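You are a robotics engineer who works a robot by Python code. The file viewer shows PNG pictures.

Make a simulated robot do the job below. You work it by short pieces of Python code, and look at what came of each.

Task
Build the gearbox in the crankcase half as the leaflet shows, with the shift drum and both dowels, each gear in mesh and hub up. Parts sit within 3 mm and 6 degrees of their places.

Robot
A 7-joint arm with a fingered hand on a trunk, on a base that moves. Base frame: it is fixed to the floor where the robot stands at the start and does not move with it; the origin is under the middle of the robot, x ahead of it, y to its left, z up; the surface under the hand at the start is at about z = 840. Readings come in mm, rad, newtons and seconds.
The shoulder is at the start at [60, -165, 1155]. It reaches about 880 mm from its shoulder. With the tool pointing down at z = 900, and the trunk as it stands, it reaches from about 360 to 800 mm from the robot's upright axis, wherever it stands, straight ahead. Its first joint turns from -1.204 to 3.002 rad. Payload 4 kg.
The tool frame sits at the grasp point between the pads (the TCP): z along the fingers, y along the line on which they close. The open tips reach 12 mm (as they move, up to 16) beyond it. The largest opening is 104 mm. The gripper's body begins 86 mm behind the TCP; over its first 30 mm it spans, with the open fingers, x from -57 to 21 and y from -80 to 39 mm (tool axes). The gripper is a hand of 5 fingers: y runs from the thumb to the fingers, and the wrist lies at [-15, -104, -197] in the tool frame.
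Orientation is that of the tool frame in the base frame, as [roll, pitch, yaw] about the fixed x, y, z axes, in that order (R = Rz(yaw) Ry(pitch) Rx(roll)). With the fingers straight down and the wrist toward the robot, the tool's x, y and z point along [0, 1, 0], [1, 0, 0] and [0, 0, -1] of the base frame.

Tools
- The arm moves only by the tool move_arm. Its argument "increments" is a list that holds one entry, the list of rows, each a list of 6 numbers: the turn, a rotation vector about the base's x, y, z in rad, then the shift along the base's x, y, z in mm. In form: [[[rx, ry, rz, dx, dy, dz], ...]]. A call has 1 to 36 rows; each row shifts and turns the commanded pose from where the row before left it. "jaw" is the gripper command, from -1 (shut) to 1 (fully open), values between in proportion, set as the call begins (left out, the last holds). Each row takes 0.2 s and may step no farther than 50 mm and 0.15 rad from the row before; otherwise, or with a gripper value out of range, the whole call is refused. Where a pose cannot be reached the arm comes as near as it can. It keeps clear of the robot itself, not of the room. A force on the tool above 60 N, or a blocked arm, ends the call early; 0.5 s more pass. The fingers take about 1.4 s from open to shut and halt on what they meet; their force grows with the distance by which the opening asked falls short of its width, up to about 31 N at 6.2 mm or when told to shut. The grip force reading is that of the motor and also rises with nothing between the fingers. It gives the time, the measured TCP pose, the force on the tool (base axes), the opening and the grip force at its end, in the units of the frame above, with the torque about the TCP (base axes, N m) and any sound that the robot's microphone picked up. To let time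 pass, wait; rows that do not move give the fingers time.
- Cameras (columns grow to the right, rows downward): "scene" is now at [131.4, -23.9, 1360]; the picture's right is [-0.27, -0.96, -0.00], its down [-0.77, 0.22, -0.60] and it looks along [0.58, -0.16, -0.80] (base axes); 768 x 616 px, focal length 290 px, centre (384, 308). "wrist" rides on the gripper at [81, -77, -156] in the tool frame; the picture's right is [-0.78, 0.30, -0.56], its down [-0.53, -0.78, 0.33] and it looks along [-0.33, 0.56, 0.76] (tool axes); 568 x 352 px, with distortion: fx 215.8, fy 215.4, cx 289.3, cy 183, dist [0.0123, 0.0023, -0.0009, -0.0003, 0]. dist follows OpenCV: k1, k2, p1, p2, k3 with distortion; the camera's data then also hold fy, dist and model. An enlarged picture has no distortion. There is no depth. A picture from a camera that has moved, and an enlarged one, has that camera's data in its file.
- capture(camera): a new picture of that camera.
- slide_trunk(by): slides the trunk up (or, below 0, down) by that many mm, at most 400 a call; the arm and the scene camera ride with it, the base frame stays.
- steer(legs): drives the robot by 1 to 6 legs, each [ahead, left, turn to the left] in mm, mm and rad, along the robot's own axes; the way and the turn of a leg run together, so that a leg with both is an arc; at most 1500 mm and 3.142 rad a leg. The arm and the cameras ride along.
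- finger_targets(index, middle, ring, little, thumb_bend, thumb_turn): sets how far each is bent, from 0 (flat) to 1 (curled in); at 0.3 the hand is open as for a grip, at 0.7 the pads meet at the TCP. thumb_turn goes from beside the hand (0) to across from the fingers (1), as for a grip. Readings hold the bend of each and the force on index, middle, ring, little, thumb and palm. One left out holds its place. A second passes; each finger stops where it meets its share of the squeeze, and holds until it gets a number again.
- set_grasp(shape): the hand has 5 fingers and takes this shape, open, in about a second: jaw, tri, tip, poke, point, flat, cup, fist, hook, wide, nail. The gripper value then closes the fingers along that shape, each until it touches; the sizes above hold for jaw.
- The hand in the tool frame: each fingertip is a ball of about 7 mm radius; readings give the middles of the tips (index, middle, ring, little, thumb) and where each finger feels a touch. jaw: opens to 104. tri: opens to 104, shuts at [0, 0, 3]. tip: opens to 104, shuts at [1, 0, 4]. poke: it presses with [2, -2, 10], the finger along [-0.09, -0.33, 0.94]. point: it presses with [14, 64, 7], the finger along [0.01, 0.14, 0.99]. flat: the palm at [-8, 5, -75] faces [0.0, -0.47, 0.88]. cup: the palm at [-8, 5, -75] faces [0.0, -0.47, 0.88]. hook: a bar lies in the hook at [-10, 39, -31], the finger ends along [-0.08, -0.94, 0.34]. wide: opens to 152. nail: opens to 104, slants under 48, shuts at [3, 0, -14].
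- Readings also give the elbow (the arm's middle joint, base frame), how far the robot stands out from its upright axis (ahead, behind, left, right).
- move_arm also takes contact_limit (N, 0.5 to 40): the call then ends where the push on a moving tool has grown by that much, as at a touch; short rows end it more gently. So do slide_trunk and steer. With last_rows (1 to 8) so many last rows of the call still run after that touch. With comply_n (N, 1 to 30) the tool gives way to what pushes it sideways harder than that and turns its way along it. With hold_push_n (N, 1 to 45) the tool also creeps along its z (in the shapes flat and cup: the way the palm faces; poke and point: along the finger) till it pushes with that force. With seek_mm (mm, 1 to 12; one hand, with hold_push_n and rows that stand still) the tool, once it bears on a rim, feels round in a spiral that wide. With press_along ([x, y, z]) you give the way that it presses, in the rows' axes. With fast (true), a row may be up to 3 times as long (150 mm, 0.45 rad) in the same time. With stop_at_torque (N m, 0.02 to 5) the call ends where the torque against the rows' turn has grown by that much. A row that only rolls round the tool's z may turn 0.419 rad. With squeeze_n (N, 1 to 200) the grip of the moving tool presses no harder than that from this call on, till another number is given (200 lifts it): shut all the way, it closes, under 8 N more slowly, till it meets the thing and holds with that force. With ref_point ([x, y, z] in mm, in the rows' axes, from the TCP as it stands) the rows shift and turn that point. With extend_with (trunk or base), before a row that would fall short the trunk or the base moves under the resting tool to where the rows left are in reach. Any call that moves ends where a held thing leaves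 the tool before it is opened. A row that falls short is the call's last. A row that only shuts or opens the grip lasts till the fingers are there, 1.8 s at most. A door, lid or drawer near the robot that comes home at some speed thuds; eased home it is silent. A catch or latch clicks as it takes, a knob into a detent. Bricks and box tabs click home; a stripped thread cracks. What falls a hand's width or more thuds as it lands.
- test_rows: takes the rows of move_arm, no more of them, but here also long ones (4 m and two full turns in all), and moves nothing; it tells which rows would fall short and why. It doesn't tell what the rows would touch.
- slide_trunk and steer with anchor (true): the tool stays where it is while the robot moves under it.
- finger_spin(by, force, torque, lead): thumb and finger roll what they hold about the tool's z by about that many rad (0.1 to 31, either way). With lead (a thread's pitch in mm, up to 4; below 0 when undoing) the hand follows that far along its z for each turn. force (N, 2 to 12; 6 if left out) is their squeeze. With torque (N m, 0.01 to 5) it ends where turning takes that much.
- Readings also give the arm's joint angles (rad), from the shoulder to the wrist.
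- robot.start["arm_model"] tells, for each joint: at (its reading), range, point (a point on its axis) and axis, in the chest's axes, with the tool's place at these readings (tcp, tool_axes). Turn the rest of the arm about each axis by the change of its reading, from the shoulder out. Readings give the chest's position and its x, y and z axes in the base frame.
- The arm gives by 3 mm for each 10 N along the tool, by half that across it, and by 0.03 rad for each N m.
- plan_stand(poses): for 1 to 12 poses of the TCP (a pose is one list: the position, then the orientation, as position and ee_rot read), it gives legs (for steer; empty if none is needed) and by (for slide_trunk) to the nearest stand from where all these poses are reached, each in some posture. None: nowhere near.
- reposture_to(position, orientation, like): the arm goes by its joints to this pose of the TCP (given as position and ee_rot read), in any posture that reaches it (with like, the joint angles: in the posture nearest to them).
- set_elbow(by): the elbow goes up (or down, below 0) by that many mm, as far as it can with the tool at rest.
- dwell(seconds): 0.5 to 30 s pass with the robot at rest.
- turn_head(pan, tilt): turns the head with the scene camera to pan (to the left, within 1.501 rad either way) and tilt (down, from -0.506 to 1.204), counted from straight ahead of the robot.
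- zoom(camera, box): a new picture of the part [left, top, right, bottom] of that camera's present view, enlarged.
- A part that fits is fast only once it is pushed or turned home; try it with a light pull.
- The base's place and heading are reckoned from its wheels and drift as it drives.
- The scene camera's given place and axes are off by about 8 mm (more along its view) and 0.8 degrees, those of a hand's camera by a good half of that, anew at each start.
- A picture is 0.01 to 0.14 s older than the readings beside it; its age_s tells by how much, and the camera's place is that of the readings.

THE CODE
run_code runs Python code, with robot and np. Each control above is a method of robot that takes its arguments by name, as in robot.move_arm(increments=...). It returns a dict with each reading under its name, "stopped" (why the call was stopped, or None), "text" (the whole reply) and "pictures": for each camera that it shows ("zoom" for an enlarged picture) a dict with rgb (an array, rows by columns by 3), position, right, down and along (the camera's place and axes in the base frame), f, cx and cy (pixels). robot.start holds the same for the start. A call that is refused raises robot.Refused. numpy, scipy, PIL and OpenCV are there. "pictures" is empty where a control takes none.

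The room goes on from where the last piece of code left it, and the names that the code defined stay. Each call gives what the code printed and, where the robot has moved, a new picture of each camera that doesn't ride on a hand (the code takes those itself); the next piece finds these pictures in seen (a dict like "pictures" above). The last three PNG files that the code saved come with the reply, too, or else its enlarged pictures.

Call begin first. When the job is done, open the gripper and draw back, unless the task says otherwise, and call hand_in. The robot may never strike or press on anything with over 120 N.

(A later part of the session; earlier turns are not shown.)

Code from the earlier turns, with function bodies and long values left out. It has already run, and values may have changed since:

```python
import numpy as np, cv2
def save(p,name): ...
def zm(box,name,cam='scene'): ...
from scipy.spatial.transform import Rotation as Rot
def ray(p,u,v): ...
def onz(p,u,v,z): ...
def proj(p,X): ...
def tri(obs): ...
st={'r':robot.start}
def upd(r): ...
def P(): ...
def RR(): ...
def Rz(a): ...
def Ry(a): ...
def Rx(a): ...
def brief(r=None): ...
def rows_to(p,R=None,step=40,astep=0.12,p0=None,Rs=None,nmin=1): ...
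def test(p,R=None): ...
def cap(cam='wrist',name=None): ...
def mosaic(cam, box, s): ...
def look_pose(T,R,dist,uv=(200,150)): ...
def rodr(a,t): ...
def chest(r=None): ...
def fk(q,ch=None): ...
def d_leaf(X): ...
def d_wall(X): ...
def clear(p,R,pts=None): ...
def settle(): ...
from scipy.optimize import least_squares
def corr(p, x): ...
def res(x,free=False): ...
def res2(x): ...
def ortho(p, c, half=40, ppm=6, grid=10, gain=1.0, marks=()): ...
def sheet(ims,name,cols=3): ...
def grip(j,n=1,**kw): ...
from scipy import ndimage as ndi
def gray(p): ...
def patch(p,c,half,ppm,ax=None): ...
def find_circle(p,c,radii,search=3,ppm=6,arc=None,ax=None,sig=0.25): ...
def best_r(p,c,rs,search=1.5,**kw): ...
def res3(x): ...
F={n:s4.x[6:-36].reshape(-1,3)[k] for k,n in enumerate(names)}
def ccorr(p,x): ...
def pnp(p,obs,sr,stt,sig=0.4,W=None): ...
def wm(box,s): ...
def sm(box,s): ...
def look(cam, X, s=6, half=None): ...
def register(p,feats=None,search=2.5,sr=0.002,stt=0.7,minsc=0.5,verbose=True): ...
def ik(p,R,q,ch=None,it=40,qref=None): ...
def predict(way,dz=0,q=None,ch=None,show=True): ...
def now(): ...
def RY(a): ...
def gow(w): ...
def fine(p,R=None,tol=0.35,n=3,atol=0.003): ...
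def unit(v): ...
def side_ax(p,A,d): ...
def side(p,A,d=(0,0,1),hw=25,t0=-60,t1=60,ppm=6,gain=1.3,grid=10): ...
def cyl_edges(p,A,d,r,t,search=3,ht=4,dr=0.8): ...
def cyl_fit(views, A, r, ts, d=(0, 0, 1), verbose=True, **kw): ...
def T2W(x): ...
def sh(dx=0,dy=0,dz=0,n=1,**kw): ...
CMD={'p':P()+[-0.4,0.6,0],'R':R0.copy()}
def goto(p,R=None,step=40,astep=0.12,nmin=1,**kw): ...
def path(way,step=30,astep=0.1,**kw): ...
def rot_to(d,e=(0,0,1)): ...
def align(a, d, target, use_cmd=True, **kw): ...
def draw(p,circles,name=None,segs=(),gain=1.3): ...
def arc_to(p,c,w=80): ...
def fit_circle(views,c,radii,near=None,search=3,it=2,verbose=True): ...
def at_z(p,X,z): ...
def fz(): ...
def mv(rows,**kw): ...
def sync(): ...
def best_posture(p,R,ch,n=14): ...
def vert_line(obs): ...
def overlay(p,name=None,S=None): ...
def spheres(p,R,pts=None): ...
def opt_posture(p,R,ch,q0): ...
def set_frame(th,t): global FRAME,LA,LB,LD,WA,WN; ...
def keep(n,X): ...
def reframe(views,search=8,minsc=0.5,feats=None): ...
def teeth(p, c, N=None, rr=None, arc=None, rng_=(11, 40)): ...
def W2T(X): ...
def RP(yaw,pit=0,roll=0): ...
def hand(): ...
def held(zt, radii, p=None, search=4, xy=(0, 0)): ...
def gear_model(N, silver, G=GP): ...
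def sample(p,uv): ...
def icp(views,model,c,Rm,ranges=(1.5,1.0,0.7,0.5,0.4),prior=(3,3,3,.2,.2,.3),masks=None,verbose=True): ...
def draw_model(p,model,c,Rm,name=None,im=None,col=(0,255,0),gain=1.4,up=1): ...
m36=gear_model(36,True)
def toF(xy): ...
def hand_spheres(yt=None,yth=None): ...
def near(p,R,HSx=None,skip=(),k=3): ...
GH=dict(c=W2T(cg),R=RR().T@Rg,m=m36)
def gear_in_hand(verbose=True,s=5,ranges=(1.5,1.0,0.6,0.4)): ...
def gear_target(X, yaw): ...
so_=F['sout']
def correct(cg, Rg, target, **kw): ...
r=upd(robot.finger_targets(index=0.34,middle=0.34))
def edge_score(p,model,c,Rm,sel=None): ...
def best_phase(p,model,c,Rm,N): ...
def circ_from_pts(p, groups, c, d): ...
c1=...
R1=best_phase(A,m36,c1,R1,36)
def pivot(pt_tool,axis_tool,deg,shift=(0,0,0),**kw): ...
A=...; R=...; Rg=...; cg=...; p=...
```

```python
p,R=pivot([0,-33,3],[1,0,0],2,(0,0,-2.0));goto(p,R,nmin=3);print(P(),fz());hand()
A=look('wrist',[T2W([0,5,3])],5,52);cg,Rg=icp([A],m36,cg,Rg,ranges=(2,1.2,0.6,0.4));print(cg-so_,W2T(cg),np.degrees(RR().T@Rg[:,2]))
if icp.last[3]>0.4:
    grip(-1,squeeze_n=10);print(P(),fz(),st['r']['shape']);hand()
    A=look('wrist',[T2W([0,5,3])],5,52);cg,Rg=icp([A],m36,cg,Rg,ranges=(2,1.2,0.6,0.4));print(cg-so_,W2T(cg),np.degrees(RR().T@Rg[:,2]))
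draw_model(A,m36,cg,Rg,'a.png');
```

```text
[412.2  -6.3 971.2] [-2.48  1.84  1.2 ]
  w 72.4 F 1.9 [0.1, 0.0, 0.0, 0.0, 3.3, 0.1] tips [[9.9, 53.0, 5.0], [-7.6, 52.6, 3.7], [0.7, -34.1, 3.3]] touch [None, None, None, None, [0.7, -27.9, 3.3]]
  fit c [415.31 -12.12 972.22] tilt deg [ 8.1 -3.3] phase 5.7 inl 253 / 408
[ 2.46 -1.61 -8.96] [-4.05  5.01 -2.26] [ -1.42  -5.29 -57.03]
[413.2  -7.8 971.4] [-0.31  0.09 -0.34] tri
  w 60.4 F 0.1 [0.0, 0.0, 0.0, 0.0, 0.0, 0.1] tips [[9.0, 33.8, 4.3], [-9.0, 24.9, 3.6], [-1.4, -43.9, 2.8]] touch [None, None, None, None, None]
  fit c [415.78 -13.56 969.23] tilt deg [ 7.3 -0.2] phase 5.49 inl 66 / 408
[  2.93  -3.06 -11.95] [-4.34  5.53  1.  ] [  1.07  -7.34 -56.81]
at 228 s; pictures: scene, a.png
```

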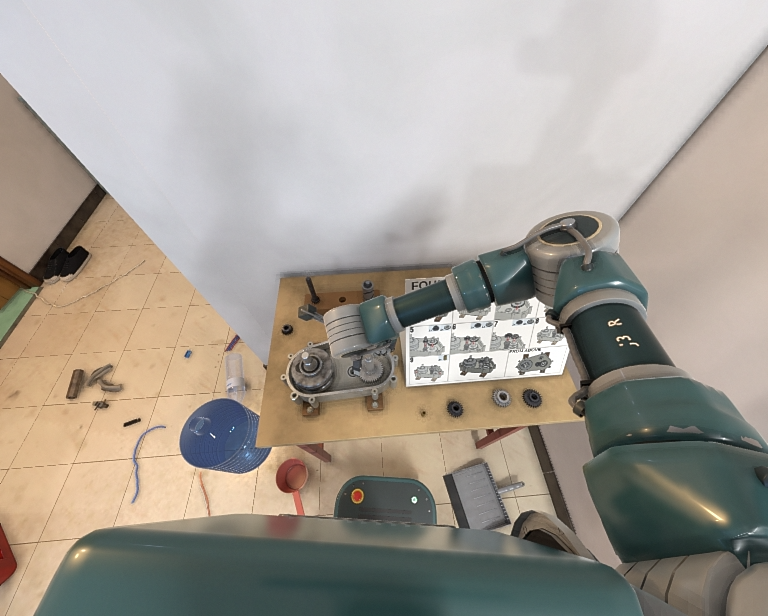

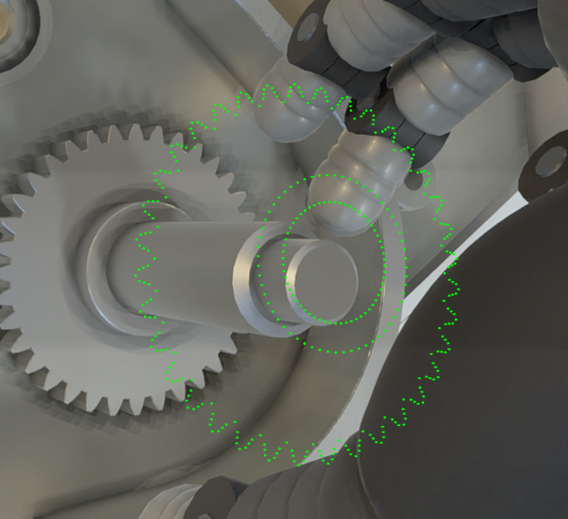

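```python
grip(0.2);hand();sh(0,0,50,4);goto([450,10,1050],RP(10));settle();now()
A=look('wrist',[F['hin'],F['hdr'],F['hout']+[0,-35,0],so_,F['hout']+[-35,0,0]],5,22);Ar=register(A,['hin','hdr'],minsc=0.6)
B=look('scene',[so_,F['hin'],F['hdr'],F['bFR'],F['dR'],F['bR']],6,12);Br=register(B,['hin','hdr','bFR','dR','bR'])
def gear_at(views,N,silver,c,rough=True):
    m=gear_model(N,silver);c=np.array(c,float);best=[]
    for dz in(np.arange(-4,4.1,1) if rough else [0]):
        R1=best_phase(views[0],m,c+[0,0,dz],np.eye(3),N);best.append((sum(edge_score(p,m,c+[0,0,dz],R1) for p in views),dz,R1))
    _,dz,R1=max(best,key=lambda b:b[0])
    cg,Rg=icp(views,m,c+[0,0,dz],R1,ranges=(1,0.7,0.5,0.4));return m,cg,Rg
m,cg,Rg=gear_at([Ar,Br],36,True,F['hout']+[0,0,11]);print(cg-F['hout']);draw_model(Ar,m,cg,Rg,'a.png');draw_model(Br,m,cg,Rg,'b.png')
print(fit_circle([Ar,Br],so_,[6],search=2)-F['hout'])
```

```text
w 61.6 F 0.0 [0.1, 0.0, 0.1, 0.1, 0.0, 0.1] tips [[8.0, 38.5, 4.4], [-8.0, 38.7, 4.2], [-0.1, -39.3, 3.4]] touch [None, None, None, None, None]
q [1.592, 0.26, -2.091, 2.065, -2.491, 1.272, -1.203] elbow [408.4, -299.5, 1389.1] clear [ 66. 275.]
   hin [0.17 0.2 ] 0.66
   hdr [0.12 0.08] 0.87
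  reg [ 0.06 -0.22 -0.8 ] [ 0.06  0.12 -0.1 ] rms px 0.11
   hin [-0.46  1.25] 0.68
   hdr [-0.6   1.22] 0.4
   bFR [-0.39  1.21] 0.55
   dR [-0.53  1.3 ] 0.5
   bR [-0.78  1.21] 0.6
  reg [ 0.57  1.2  -1.27] [ 0.21 -0.08 -0.23] rms px 0.17
  fit c [412.06 -10.6  898.97] tilt deg [-0.3  0.4] phase 4.88 inl 603 / 816
[-0.37  0.09  9.58]
circle [412.16 -10.58 982.03] miss [0.06, 0.06] score [0.58, 0.52]
[-0.26  0.11 92.63]
at 237 s; pictures: scene, a.png, b.png
```

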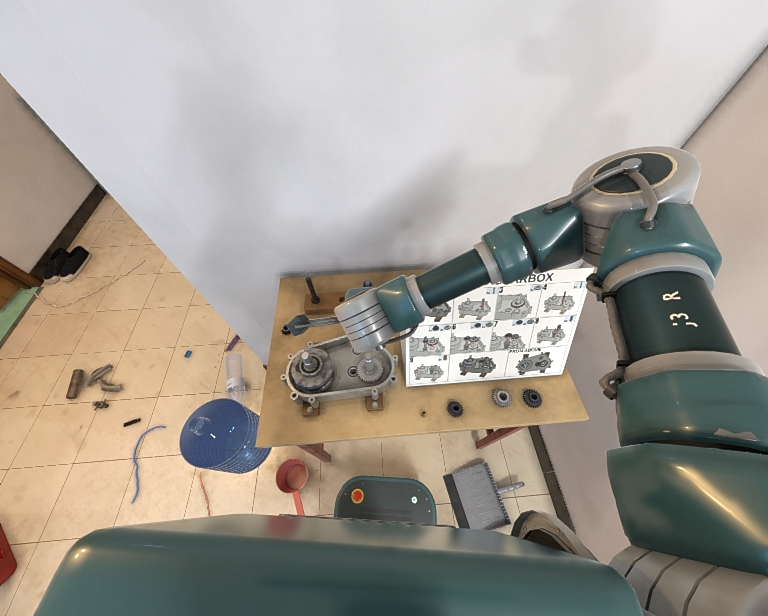

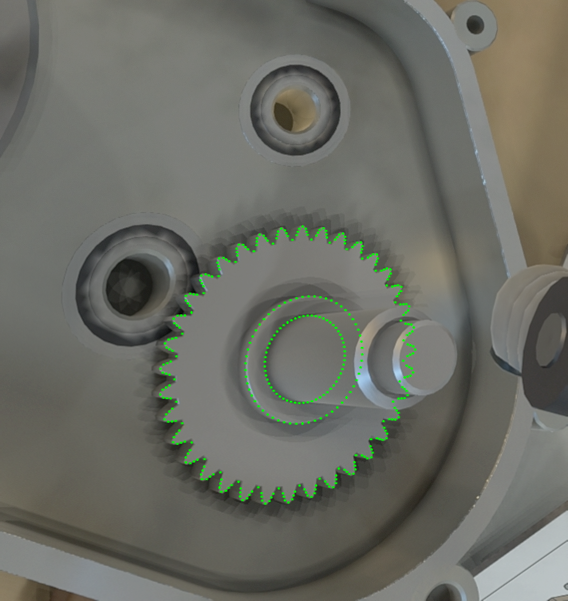

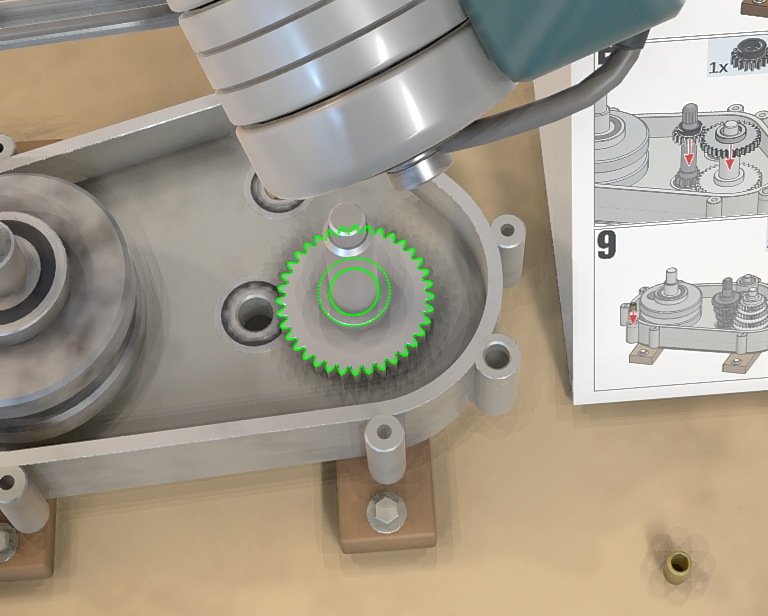

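```python
PH={'A':np.degrees(np.arctan2(Rg[1,0],Rg[0,0]))}
goto([470,60,1100],RP(5))
r=upd(robot.slide_trunk(by=-200,anchor=True));print(r['stopped'],r['chest position']);sync();brief();now()
ti=F['tin'];print(ti)
for yaw in(8,-10):
    predict([([ti[0],ti[1],1060],RP(yaw)),([ti[0],ti[1],950],RP(yaw))]);print(near([ti[0],ti[1],950],RP(yaw),hand_spheres(28,-28),skip=('in',)))
```

```text
None [17.2, -66.0, 1196.1]
stopped: None | time=242.0 position=[470.1, 59.3, 1098.9] ee_rot=[-3.138, 0.003, 1.656] ft_force=[0.1, -0.1, -0.3] ft_torque=[-0.01, 0.0, 0.02] grip_width=62.1 gripper_force=0.1 finger forces=[0.0, 0.0, 0.1, 0.1, 0.0, 0.0]
q [1.976, 0.208, -1.639, 1.939, -1.84, 1.499, -1.471] elbow [385.9, -280.5, 1329.9] clear [110. 251.]
[629.92 172.21 978.  ]
  to [ 629.92  172.21 1060.  ] err 0.0 q [ 1.79 -0.18 -1.71  1.05 -1.89  1.24 -1.96] elbow [ 398. -150. 1265.] min clear leaf,wall [113.  74.]
  to [629.92 172.21 950.  ] err 0.0 q [ 1.63 -0.19 -1.83  1.06 -2.02  1.12 -1.84] elbow [ 404. -146. 1210.] min clear leaf,wall [88. 74.]
[(72.0, 0, 'stand0'), (72.0, 4, 'stand1'), (73.0, 4, 'stand2')]
  to [ 629.92  172.21 1060.  ] err 0.0 q [ 1.81 -0.29 -1.74  0.92 -1.88  1.4  -1.71] elbow [ 386. -113. 1267.] min clear leaf,wall [112.  75.]
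  to [629.92 172.21 950.  ] err 0.0 q [ 1.63 -0.31 -1.87  0.93 -1.99  1.28 -1.6 ] elbow [ 392. -110. 1211.] min clear leaf,wall [107.  75.]
[(72.0, 0, 'stand0'), (72.0, 4, 'stand1'), (72.1, 4, 'stand2')]
at 242 s; pictures: scene
```

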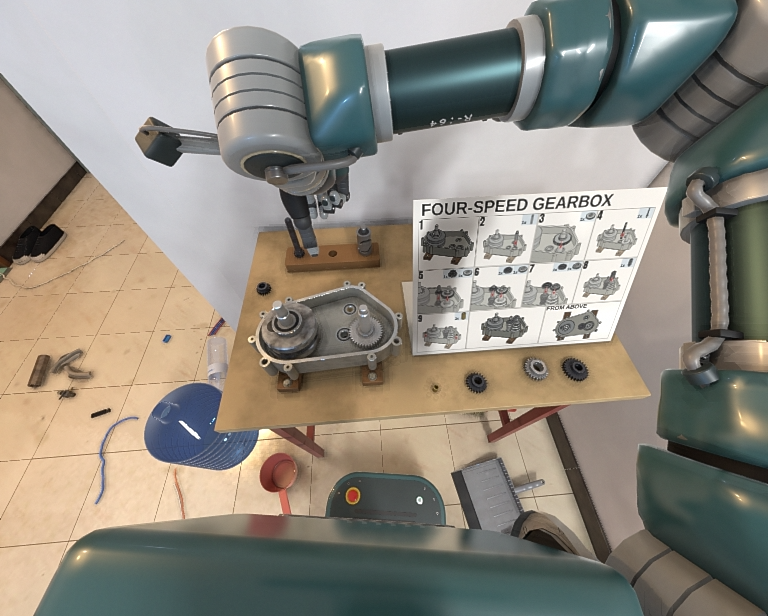

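```python
path([([560,140,1070],RP(5)),([ti[0],ti[1],1050],RP(5)),([ti[0],ti[1],1015],RP(5))],jaw=-0.25);settle();now()
A=look('wrist',[ti,ti-[0,0,115]],5,25);B=look('scene',[ti,ti-[0,0,115]],6,14)
Ai,di=cyl_fit([A,B],[ti[0],ti[1],930],7.3,[[-20,-10,0,10,20],[-25,-10,0,10,20]],dr=0.4)
t_=fit_circle([A,B],Ai+di*47,[5.2],search=2.5);print(best_r(A,t_,np.arange(4,8,.1),.7))
def pinion_model():
    pts,tan,kind=gear_model(13,False);k=kind<=1;return pts[k],tan[k],kind[k]
m13=pinion_model()
for z in(875,877,879):
    c=Ai+di*(z-930);R1=best_phase(A,m13,c,np.eye(3),13);print(z,edge_score(A,m13,c,R1),edge_score(B,m13,c,R1))
c=Ai+di*(877-930);cg,Rg=icp([A,B],m13,c,best_phase(A,m13,c,np.eye(3),13),ranges=(1,.7,.5),prior=(.5,.5,3,.005,.005,.3))
draw_model(A,m13,cg,Rg,'a.png',gain=1.9,up=1.5);draw_model(B,m13,cg,Rg,'b.png');
```

```text
q [1.679, -0.183, -1.676, 1.079, -2.037, 1.281, -1.864] elbow [404.8, -147.6, 1226.6] clear [114.  77.]
axis [630.96 174.07 930.  ] slope(mrad) [0.4 0.7] res [ 0.04 -0.05 -0.02  0.02  0.01 -0.    0.    0.01 -0.03  0.02] [(-20, 7.34, 0.72), (-10, 7.26, 1.04), (0, 7.26, 1.09), (10, 7.26, 1.09), (20, 7.22, 1.22), (-25, 7.3, 1.89), (-10, 7.3, 2.09), (0, 7.3, 1.86), (10, 7.26, 1.62), (20, 7.22, 1.68)]
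circle [631.75 173.26 978.54] miss [1.22, 1.22] score [0.62, 0.48]
[(4.2, np.float64(0.32)), (5.3, np.float64(0.62)), (6.5, np.float64(0.77)), (7.2, np.float64(0.54))]
875 0.55520666 0.5500526
877 0.5296059 0.5820286
879 0.50542474 0.5616343
  fit c [630.7  174.41 877.77] tilt deg [ 0.1 -1.2] phase 1.91 inl 90 / 182
at 245 s; pictures: scene, a.png, b.png
```

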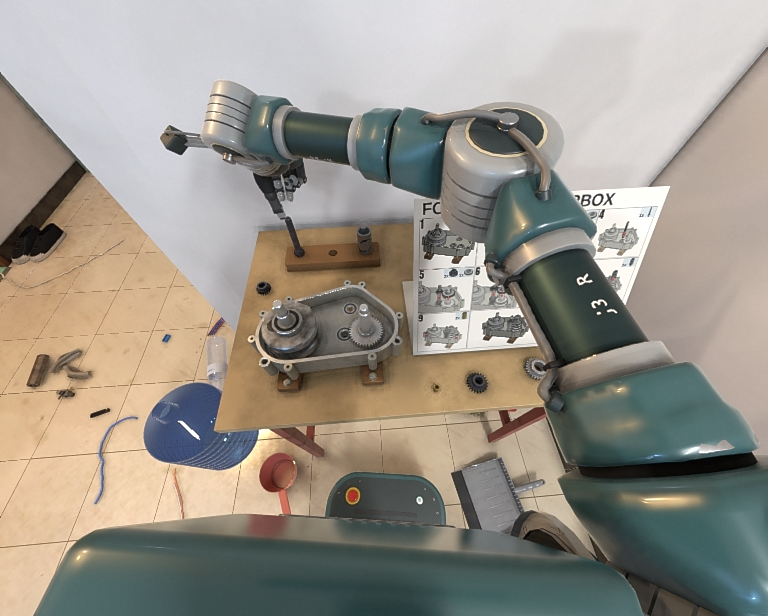

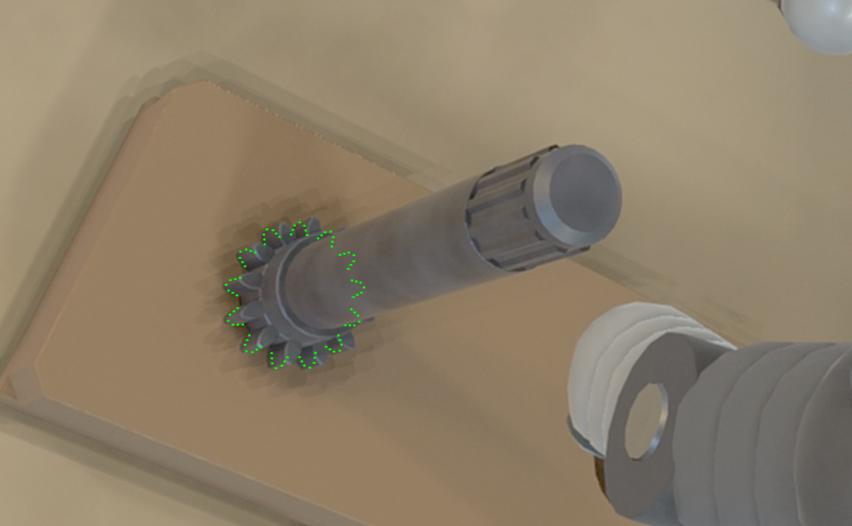

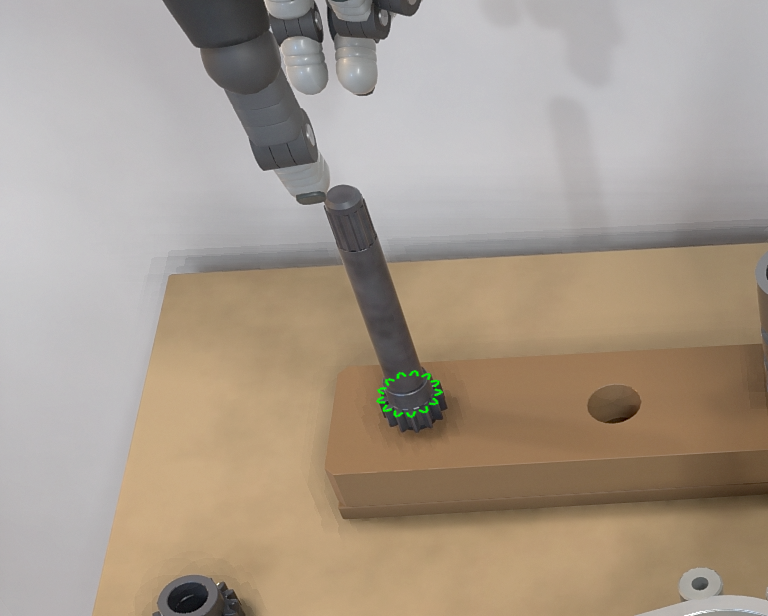

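```python
t1,sc=find_circle(A,[631,174,978],[5.3,6.5],3);print(t1,sc)
goto([t1[0],t1[1],950],RP(5),step=6,contact_limit=4);settle();brief()
A=look('wrist',[t1,ti-[0,0,115]],5,25);t2,sc=find_circle(A,t1,[5.3,6.5],3);print(t2,sc,W2T(t2),best_r(A,t2,np.arange(4,8,.05),.7))
d=t2-P();d[2]=0
if np.linalg.norm(d)>0.8: sh(*d);settle();print(P())
grip(-0.55);grip(-1,squeeze_n=18);print(P(),fz());hand()
A=look('wrist',[t1,ti-[0,0,115]],5,25);save(A,'a.png')
sh(0,0,10,4,contact_limit=10);print(P(),fz());hand()
A=look('wrist',[t1+[0,0,10],ti-[0,0,115]],5,25);save(A,'b.png')
```

```text
[632.36 172.97 978.  ] 0.4408004879951477
stopped: None | time=249.1 position=[632.6, 172.6, 950.0] ee_rot=[3.141, -0.002, 1.656] ft_force=[0.0, -0.3, -0.2] ft_torque=[-0.01, 0.0, 0.0] grip_width=39.0 gripper_force=0.1 finger forces=[0.1, 0.0, 0.1, 0.0, 0.0, 0.0]
[630.23 173.49 978.  ] 0.42200779914855957 [  1.14  -2.27 -28.  ] [(5.05, np.float64(0.77)), (6.5, np.float64(0.78)), (7.1, np.float64(0.56))]
[628.9 174.5 948.2]
[629.  174.5 948. ] [-0.09  0.12  0.25]
  w 5.5 F 12.9 [6.1, 7.0, 0.0, 0.0, 10.5, 0.0] tips [[8.6, 7.3, 4.3], [-9.6, 9.7, 3.1], [0.1, -10.8, 3.3]] touch [[3.2, 5.8, 4.3], [-7.2, 6.1, 3.8], None, None, [-0.7, -5.9, 3.2]]
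[629.4 174.7 959.9] [ 0.29  0.08 -2.1 ]
  w 4.8 F 17.8 [7.7, 12.9, 0.0, 0.0, 14.3, 0.1] tips [[8.6, 5.9, 2.9], [-10.1, 11.4, 4.2], [-0.6, -10.1, 2.0]] touch [[5.4, 4.7, 3.7], [-6.8, 7.1, 4.7], None, None, [-1.2, -5.5, 3.3]]
at 256 s; pictures: scene, a.png, b.png
```

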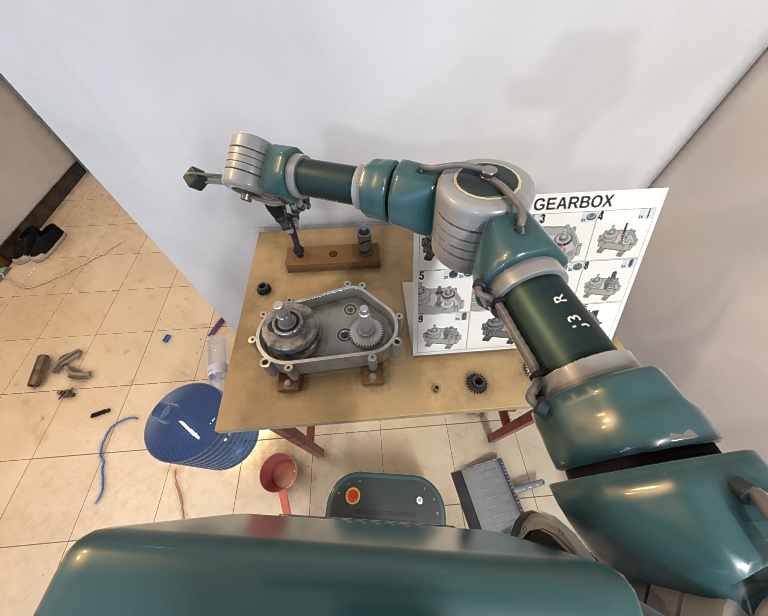

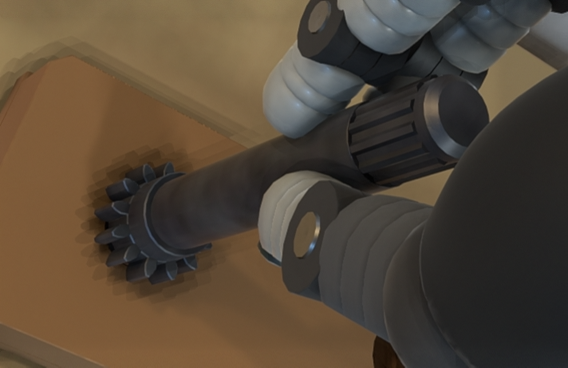

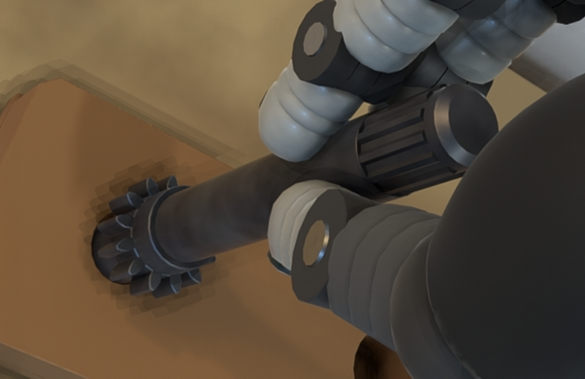

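```python
upd(robot.dwell(seconds=2));hand()
sh(0,0,22,5,contact_limit=10);print(P(),fz());hand();sh(0,0,15,2);settle()
A=look('wrist',[T2W([0,0,-30]),T2W([0,0,105])],6,20);B=look('scene',[T2W([0,0,-30]),T2W([0,0,105])],6,14);save(A,'a.png');save(B,'b.png')
a,d=cyl_fit([A,B],T2W([-2,1,40]),7.3,[[-12,-5,2,10,17],[-12,-5,2,10]],dr=0.4,search=4);print(W2T(a),RR().T@d)
sheet([side(B,a,d,25,-75,40,gain=1.7),side(A,a,d,25,-75,80,gain=1.8)],'c.png')
```

```text
w 4.2 F 17.9 [11.4, 17.0, 0.0, 0.1, 15.2, 0.0] tips [[10.3, 4.0, 3.1], [-7.7, 10.9, 4.2], [-0.2, -9.6, 2.3]] touch [[6.1, 4.9, 3.6], [-6.0, 8.0, 5.9], None, None, [-1.5, -4.4, 3.1]]
[629.8 174.1 982.7] [-0.04 -0.21 -2.19]
  w 4.3 F 18.2 [11.5, 16.5, 0.0, 0.0, 15.8, 0.1] tips [[10.1, 6.0, 3.5], [-7.7, 10.9, 4.2], [-0.2, -10.1, 2.2]] touch [[5.8, 4.2, 4.3], [-5.8, 7.8, 5.1], None, None, [-0.1, -5.4, 2.6]]
axis [633.13 176.3  956.7 ] slope(mrad) [124.4 -74.7] res [ 0.05  0.03 -0.07 -0.2   0.18  0.02 -0.01 -0.03  0.02] [(-12, 7.3, 1.19), (-5, 7.3, 1.57), (2, 7.26, 1.48), (10, 7.26, 1.69), (17, 7.7, 0.52), (-12, 7.22, 1.69), (-5, 7.26, 1.92), (2, 7.3, 2.37), (10, 7.3, 2.49)]
[ 1.84  2.28 40.01] [-0.08  0.12 -0.99]
at 261 s; pictures: scene, a.png, b.png, c.png
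```

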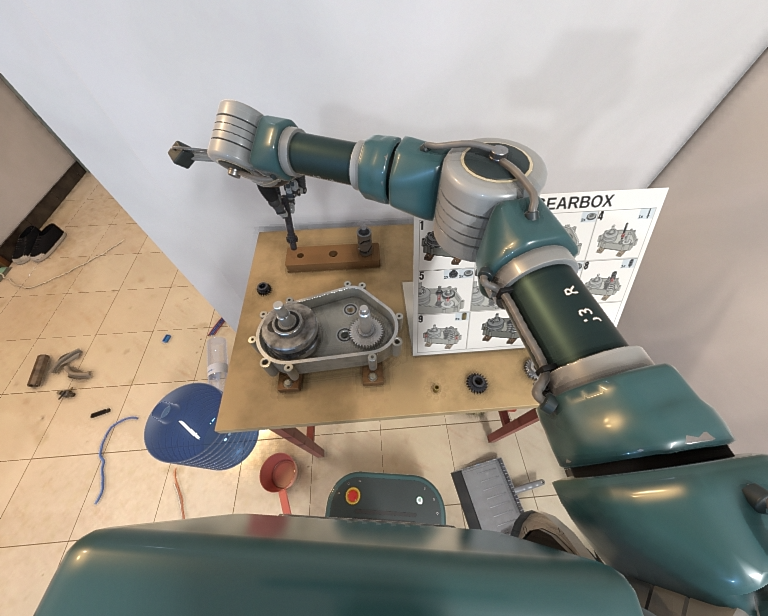

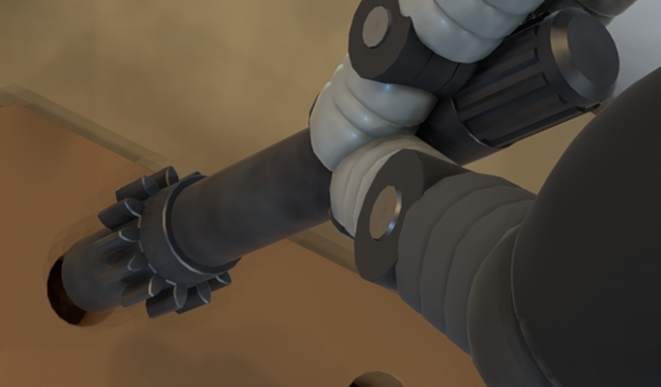

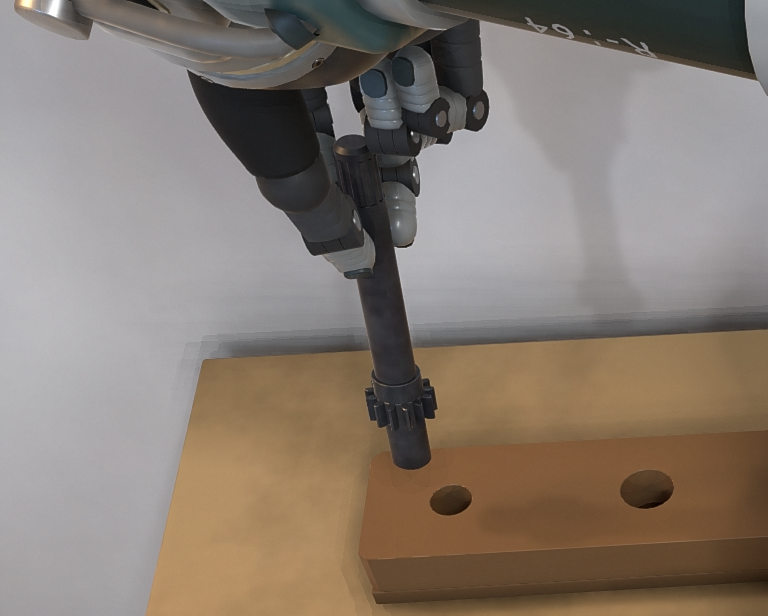

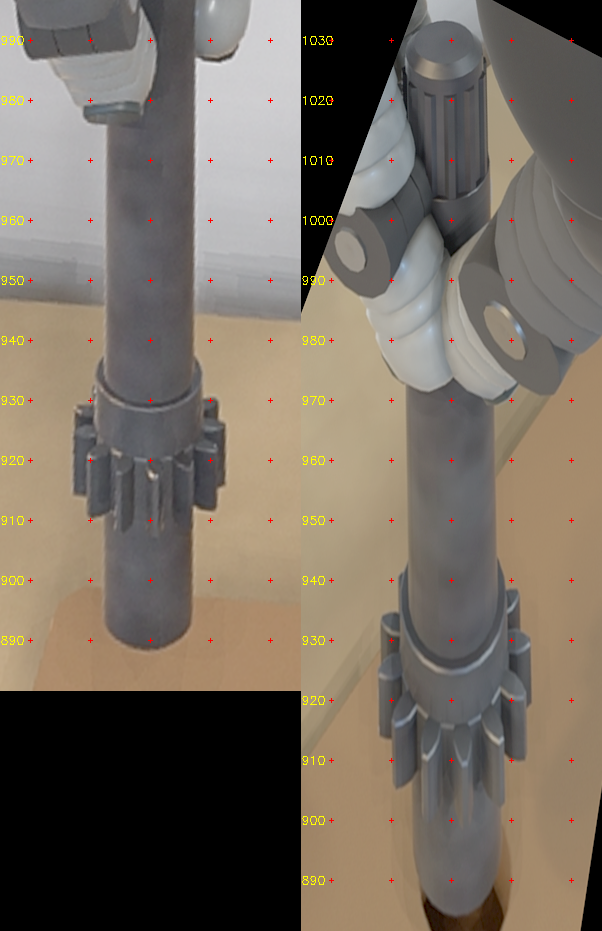

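```python
def icp(views,model,c,Rm,ranges=(1.5,1.0,0.7,0.5,0.4),prior=(3,3,3,.2,.2,.3),masks=None,verbose=True):
    c=np.array(c,float);Rm=np.array(Rm);c00=c.copy();R00=Rm.copy()
    for rg in ranges:
        data=[]
        for vi,p in enumerate(views):
            pts,tan,kind=model(p,c,Rm) if callable(model) else model
            X=c+pts@Rm.T;uv=proj(p,X);t2=proj(p,X+0.3*tan@Rm.T)-uv;t2/=np.linalg.norm(t2,axis=1)[:,None];n2=np.c_[-t2[:,1],t2[:,0]]
            k=p['f']/((c-p['position'])@p['along']);L=max(2.0,rg*k);s=np.arange(-L-2,L+2.01,0.25)
            g=sum(sample(p,uv[:,None]+s[None,:,None]*n2[:,None]+o*t2[:,None]) for o in(-1,0,1))/3
            e=np.linalg.norm(ndi.gaussian_filter1d(g,3,axis=1,order=1),axis=2)*4
            e2=e*np.exp(-.5*(s/L)**2)*(np.abs(s)<=L);j=np.argmax(e2,1);ii=np.arange(len(j))
            for _ in range(4): j=np.clip(j+np.where(e[ii,np.minimum(j+1,len(s)-1)]>e[ii,j],1,np.where(e[ii,np.maximum(j-1,0)]>e[ii,j],-1,0)),0,len(s)-1)
            st_=e[ii,j];h,w=p['rgb'].shape[:2]
            wt=st_/(st_+0.08)*(st_>0.025)*(np.abs(s[j])<L+0.5)*(uv[:,0]>4)*(uv[:,0]<w-4)*(uv[:,1]>4)*(uv[:,1]<h-4)
            if masks and masks[vi] is not None: wt=wt*masks[vi](X,uv)
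            data.append((p,uv+s[j][:,None]*n2,n2,wt,pts,kind))
        sc=max(0.5,rg*0.8)
        def f(x):
            Rn=Rot.from_rotvec(x[3:]).as_matrix()@Rm
            return np.r_[np.concatenate([wt*((proj(p,c+x[:3]+pts@Rn.T)-q)*n2).sum(1)/sc for p,q,n2,wt,pts,_ in data]),np.r_[c+x[:3]-c00,Rot.from_matrix(Rn@R00.T).as_rotvec()]/prior]
        s_=least_squares(f,np.zeros(6),loss='cauchy',x_scale=[1,1,1,.03,.03,.03]);c=c+s_.x[:3];Rm=Rot.from_rotvec(s_.x[3:]).as_matrix()@Rm
    r=s_.fun[:-6]*sc;W=np.concatenate([d[3] for d in data]);K=np.concatenate([d[5] for d in data]);ok=W>0.3
    inl=(np.abs(r/np.maximum(W,1e-6))<0.8)&ok
    if verbose: print('  fit c',c,'tilt deg',np.degrees(Rm[:2,2]).round(1),'phase',round(np.degrees(np.arctan2(Rm[1,0],Rm[0,0])),2),'inl',inl.sum(),'/',len(W))
    icp.last=(r/np.maximum(W,1e-6),ok,K,inl.mean())
    return c,Rm
def rev_model(circles,sils,teeth=None):
    # circles: (r,z,half angle facing the camera); sils: (r,z0,z1)
    def m(p,c,Rm):
        v=Rm.T@(p['position']-c);a0=np.arctan2(v[1],v[0]);D=np.hypot(v[0],v[1]);P_=[];T_=[];K_=[]
        for k,(r,z,ha) in enumerate(circles):
            for th in a0+np.radians(np.linspace(-ha,ha,max(8,int(ha/180*r*5)))): P_.append([r*np.cos(th),r*np.sin(th),z]);T_.append([-np.sin(th),np.cos(th),0]);K_.append(10+k)
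        for k,(r,z0,z1) in enumerate(sils):
            for s in(-1,1):
                th=a0+s*np.arccos(r/D)
                for z in np.arange(z0,z1,1.5): P_.append([r*np.cos(th),r*np.sin(th),z]);T_.append([0,0,1]);K_.append(30+k)
        P_,T_,K_=np.array(P_,float),np.array(T_,float),np.array(K_)
        if teeth is not None:
            k=(teeth[0][:,:2]@v[:2]/D/np.linalg.norm(teeth[0][:,:2],axis=1))>-0.35;P_=np.vstack([P_,teeth[0][k]]);T_=np.vstack([T_,teeth[1][k]]);K_=np.r_[K_,teeth[2][k]]
        return P_,T_,K_
    return m
def dm(p,m,c,Rm,name=None,**kw): return draw_model(p,m(p,c,Rm) if callable(m) else m,c,Rm,name,**kw)
Rs=rot_to([0,0,1],d);c=a+d*(927-a[2]);axs=(Rs[:,0],Rs[:,1])
def height_scan(p,r,zs,ha):
    out=[]
    for z in zs:
        m=rev_model([(r,z,ha)],[])(p,c,Rs);out.append(edge_score(p,m,c,Rs))
    return float(zs[int(np.argmax(out))]),round(float(max(out)),2)
for nm,r,zs,ha in[('top',5.05,np.arange(96,106,.25),180),('cham',6.5,np.arange(95,104,.25),180),('hub',9,np.arange(5,12,.25),80),('bot',7.28,np.arange(-37,-27,.25),70)]: print(nm,height_scan(A,r,zs,ha),height_scan(B,r,zs,ha))
for z in np.arange(-2,2.1,.5):
    mm=rev_model([(9,8,10)],[],m13);sc=[]
    for p in(A,B): sc.append(max((round(float(edge_score(p,mm(p,c+d*z,Rs@Rz(ph)),c+d*z,Rs@Rz(ph))),3),float(ph)) for ph in np.arange(0,27.7,1)))
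    print(z,sc)
```

```text
top (98.0, 0.4) (100.75, 0.71)
cham (101.75, 0.44) (99.25, 0.65)
hub (11.75, 0.77) (8.5, 0.84)
bot (-32.25, 0.54) (-32.75, 0.88)
-2.0 [(0.494, 1.0), (0.588, 4.0)]
-1.5 [(0.515, 26.0), (0.609, 5.0)]
-1.0 [(0.506, 26.0), (0.725, 11.0)]
-0.5 [(0.491, 24.0), (0.743, 10.0)]
0.0 [(0.487, 3.0), (0.697, 13.0)]
0.5 [(0.512, 5.0), (0.685, 19.0)]
1.0 [(0.51, 18.0), (0.654, 27.0)]
1.5 [(0.56, 16.0), (0.674, 25.0)]
2.0 [(0.588, 13.0), (0.571, 2.0)]
at 261 s; pictures: none, as the robot has not moved
```

```python
mIn=rev_model([(5.05,101.4,180),(6.5,100,180),(9,9.0,80),(7.28,-32,70)],[(7.28,12,52),(7.28,-30,-18)],m13)
cs,Rs2=icp([B],mIn,c-d*0.7,Rs@Rz(10.5),ranges=(0.8,.5),prior=(1,1,1,.01,.01,.1));
cw,Rw=icp([A],mIn,cs+d*1.5,Rs2,ranges=(2,1.5,1,.7,.5),prior=(3,3,3,.03,.03,.2));dm(A,mIn,cw,Rw,'a.png',gain=1.8,up=1.5)
GH=dict(c=W2T(cw),R=RR().T@Rw,m=mIn,N=13)
def phase_of(Rm): return np.degrees(np.arctan2(Rm[1,0],Rm[0,0]))
def wrap(a,p): return (a+p/2)%p-p/2
def want_phase(N,Nm,phm,c,cm):
    al=np.degrees(np.arctan2(c[1]-cm[1],c[0]-cm[0]));return al+180-Nm/N*wrap(phm-al,360/Nm)+180/N
def gear_target(X,yaw,phase=None):
    R=RP(yaw);R=rot_to(R@GH['R'][:,2])@R
    if phase is not None: R=Rz(wrap(phase-phase_of(R@GH['R']),360/GH['N']))@R
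    return np.array(X)-R@GH['c'],R
hi=F['hin'];wp=want_phase(13,36,PH['A'],hi,F['hout'])
p,R=gear_target([hi[0],hi[1],960],-15,wp);print(p,Rot.from_matrix(R).as_euler('xyz',degrees=True))
pl=gear_target([hi[0],hi[1],899],-15,wp);print(near(*pl,skip=('in',)))
way=[(P()+[0,0,60],None),(p+[110,40,45],R),(p+[0,0,45],R),(p,R)]
predict([(w[0],R if w[1] is None else w[1]) for w in way]+[pl]);
```

```text
fit c [629.9  178.98 926.14] tilt deg [ 7.3 -4.4] phase 11.64 inl 191 / 217
  fit c [630.15 177.49 928.27] tilt deg [ 7.5 -3.3] phase 11.52 inl 136 / 216
[ 399.29   34.87 1028.03] [172.77   3.86  77.44]
[(14.5, 5, 'out'), (34.7, 0, 'web'), (52.4, 0, 'cbrg')]
  to [ 631.   174.2 1056.7] err 0.0 q [ 1.7  -0.33 -1.62  0.94 -2.2   1.56 -1.68] elbow [ 389.  -99. 1237.] min clear leaf,wall [106.  74.]
  to [ 509.29   74.87 1073.03] err 0.0 q [ 1.74  0.03 -1.55  1.75 -2.12  1.86 -1.34] elbow [ 412. -219. 1256.] min clear leaf,wall [110.  97.]
  to [ 399.29   34.87 1073.03] err 0.0 q [ 1.83  0.06 -1.55  2.13 -1.91  2.   -0.99] elbow [ 406. -231. 1284.] min clear leaf,wall [109. 235.]
  to [ 399.29   34.87 1028.03] err 0.0 q [ 1.76  0.05 -1.65  2.15 -2.01  1.96 -0.93] elbow [ 411. -225. 1260.] min clear leaf,wall [110. 326.]
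  to [399.29  34.87 967.03] err 0.0 q [ 1.67  0.02 -1.79  2.14 -2.13  1.91 -0.87] elbow [ 415. -217. 1226.] min clear leaf,wall [102. 326.]
at 261 s; pictures: a.png
```

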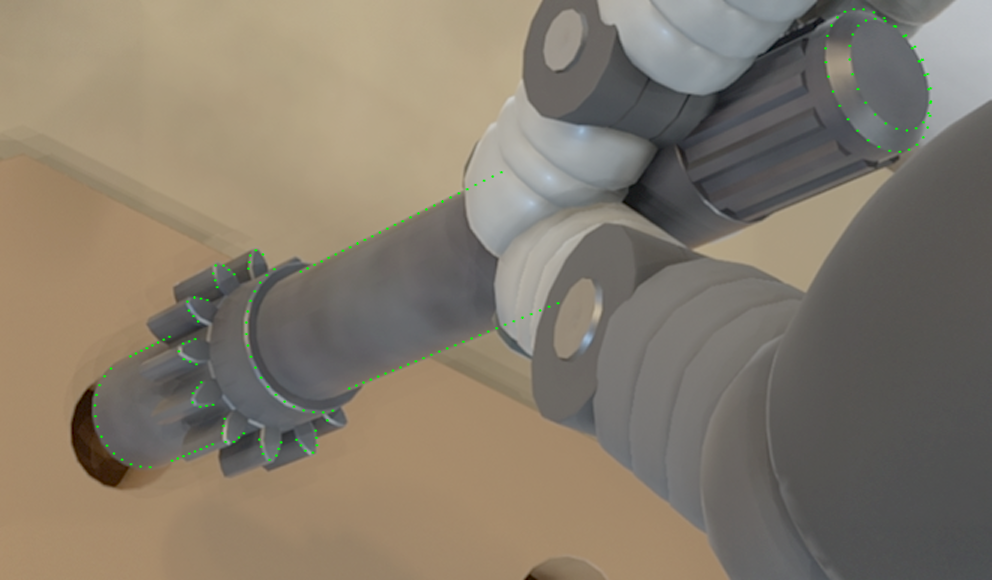

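```python
sh(0,0,60,4);path([(p+[130,40,45],R)],step=15,astep=0.06)
r=upd(robot.slide_trunk(by=90,anchor=True));sync();now()
predict([(p+[0,0,45],R),(p,R),pl])
path([(p+[0,0,45],R),(p-[0,0,10],R)],step=15);settle();now();hand()
def two(ptsA,ptsB,fa=('hin','hdr'),fb=('hin','hdr','bFR','dR','bR','bFL'),sa=5,ma=22,v=True):
    A=look('wrist',ptsA,sa,ma);Ar=register(A,fa,minsc=0.6,verbose=v)
    B=look('scene',ptsB,6,12);Br=register(B,fb,minsc=0.47,verbose=v);return Ar,Br
Ar,Br=two([T2W([0,0,-30]),F['hin'],F['hdr'],F['hout']+[-30,0,10]],[T2W([0,0,0]),F['hin'],F['hdr'],F['bFR'],F['dR'],F['bFL']])
cw,Rw=icp([Ar],mIn,T2W(GH['c']),RR()@GH['R'],ranges=(2.5,1.5,1,.7,.5),prior=(3,3,3,.03,.03,.2))
dm(Ar,mIn,cw,Rw,'a.png',gain=1.6);dm(Br,mIn,cw,Rw,'b.png');print(cw-hi,W2T(cw),GH['c'])
```

```text
q [1.667, 0.014, -1.749, 1.716, -2.211, 1.703, -1.244] elbow [411.0, -218.7, 1311.7] clear [109. 196.]
  to [ 399.29   34.87 1073.03] err 0.0 q [ 1.65  0.04 -1.72  2.15 -2.13  1.97 -0.92] elbow [ 415. -222. 1309.] min clear leaf,wall [103. 215.]
  to [ 399.29   34.87 1028.03] err 0.0 q [ 1.58  0.02 -1.83  2.12 -2.22  1.92 -0.88] elbow [ 416. -217. 1284.] min clear leaf,wall [110. 326.]
  to [399.29  34.87 967.03] err 0.0 q [ 1.49 -0.   -1.96  2.06 -2.35  1.86 -0.83] elbow [ 414. -210. 1250.] min clear leaf,wall [102. 326.]
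q [1.672, -0.031, -1.929, 2.108, -2.164, 1.819, -0.784] elbow [412.3, -200.9, 1317.0] clear [112. 329.]
  w 3.8 F 18.2 [18.5, 20.1, 0.0, 0.0, 11.7, 0.0] tips [[8.3, 3.4, 3.3], [-11.9, 14.1, 5.9], [3.5, -2.7, 0.1]] touch [[5.0, 3.1, 5.6], [-8.9, 12.3, 4.4], None, None, [3.3, 2.1, 0.7]]
   hin [ 1.05 -0.11] 0.69
   hdr [ 1.15 -0.07] 0.87
  reg [-1.44 -0.28  0.02] [-0.15  0.55 -0.17] rms px 0.04
   hin [-0.2   1.21] 0.46
   hdr [-0.35  1.  ] 0.4
   bFR [-0.24  1.26] 0.54
   dR [-0.33  1.2 ] 0.5
   bR [-0.06  1.37] 0.61
   bFL [0.67 1.67] 0.35
  reg [0.07 1.73 0.16] [ 0.25 -0.06  0.23] rms px 0.22
  fit c [401.37  38.42 961.84] tilt deg [-1.7  3.5] phase -14.57 inl 61 / 217
[-5.45  6.63 72.45] [ 6.82 -5.79 55.84] [ 3.22 -0.61 68.44]
at 270 s; pictures: scene, a.png, b.png
```

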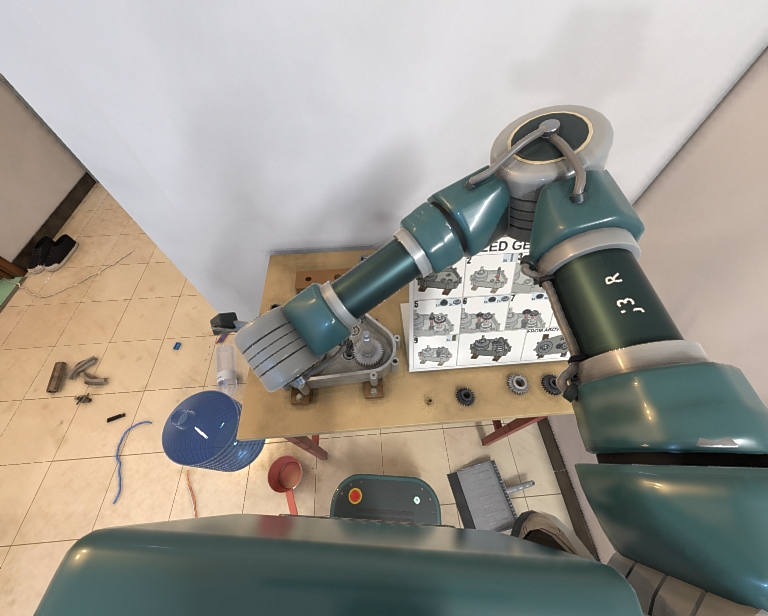

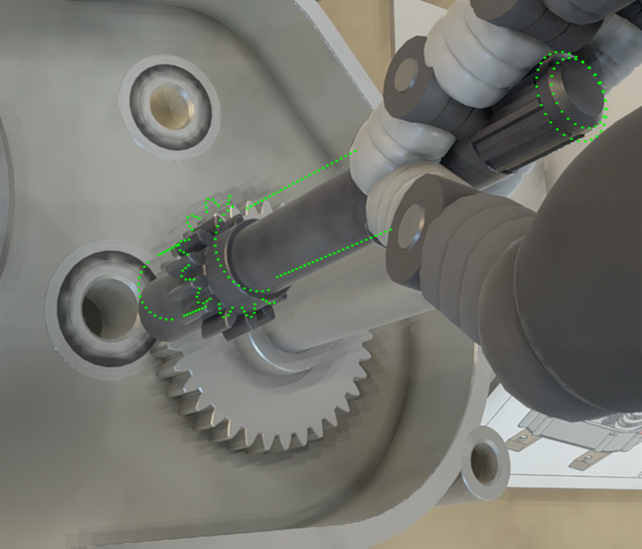

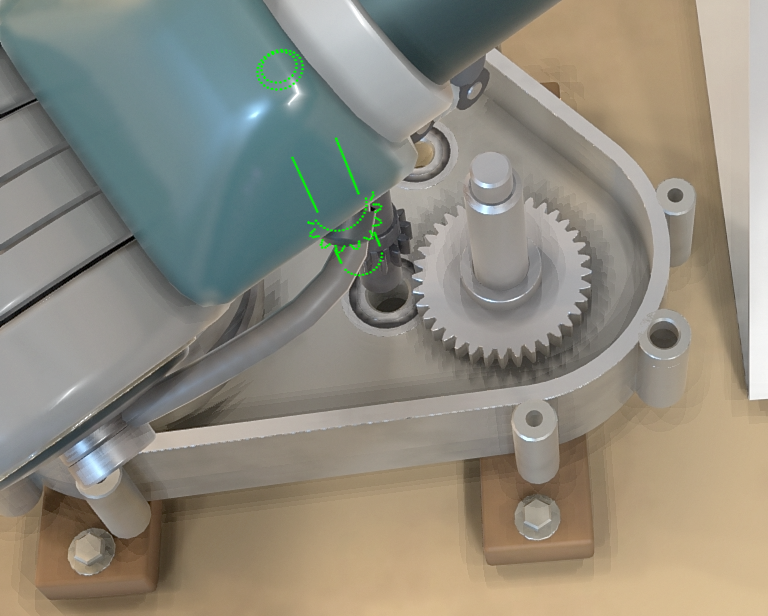

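```python
def init_from(p,uv_top,uv_bot,h_top,h_bot,ztop):
    T=onz(p,*uv_top,ztop);o,e=ray(p,*uv_bot);L=h_top-h_bot
    b=e@(o-T);disc=b*b-((o-T)@(o-T)-L*L);Bt=o+e*(-b+np.sqrt(disc));d=unit(T-Bt);return T-d*h_top,d
res_=[]
for zt in np.arange(1040,1056,2.):
    c,d=init_from(Ar,(579,87),(167,316),101.4,-32,zt);R1=rot_to([0,0,1],d)
    R1=max((R1@Rz(a_) for a_ in np.arange(0,27.7,1.5)),key=lambda Q:edge_score(Ar,mIn(Ar,c,Q),c,Q))
    c,R1=icp([Ar],mIn,c,R1,ranges=(1.2,.7,.5),prior=(2,2,2,.02,.02,.2),verbose=False);res_.append((icp.last[3],c,R1));print(zt,round(icp.last[3],2),c-hi,np.degrees(R1[:2,2]),phase_of(R1)%27.69)
_,cw,Rw=max(res_,key=lambda x:x[0]);dm(Ar,mIn,cw,Rw,'a.png',gain=1.6,up=1.5);dm(Br,mIn,cw,Rw,'b.png',up=1.5);print(W2T(cw),W2T(cw+Rw[:,2]*66))
```

```text
1040.0 0.62 [-2.96 -2.63 58.45] [ 4.05 -0.33] 22.030443842569653
1042.0 0.75 [-2.99 -2.59 58.48] [ 4.06 -0.33] 8.40537407601058
1044.0 0.74 [-2.99 -2.6  58.47] [ 4.07 -0.34] 8.369788004700215
1046.0 0.74 [-2.99 -2.6  58.46] [ 4.07 -0.34] 8.408467317933967
1048.0 0.65 [-2.95 -2.64 58.36] [ 4.09 -0.38] 20.963911762996098
1050.0 0.74 [-3.05 -2.49 58.65] [ 4.02 -0.28] 8.38114737663515
1052.0 0.74 [-3.05 -2.48 58.66] [ 4.01 -0.28] 8.454408429733643
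1054.0 0.73 [-3.04 -2.49 58.65] [ 4.01 -0.28] 8.41554161276125
[-0.69 -3.29 70.79] [-4.53  9.69  6.19]
at 270 s; pictures: a.png, b.png
```

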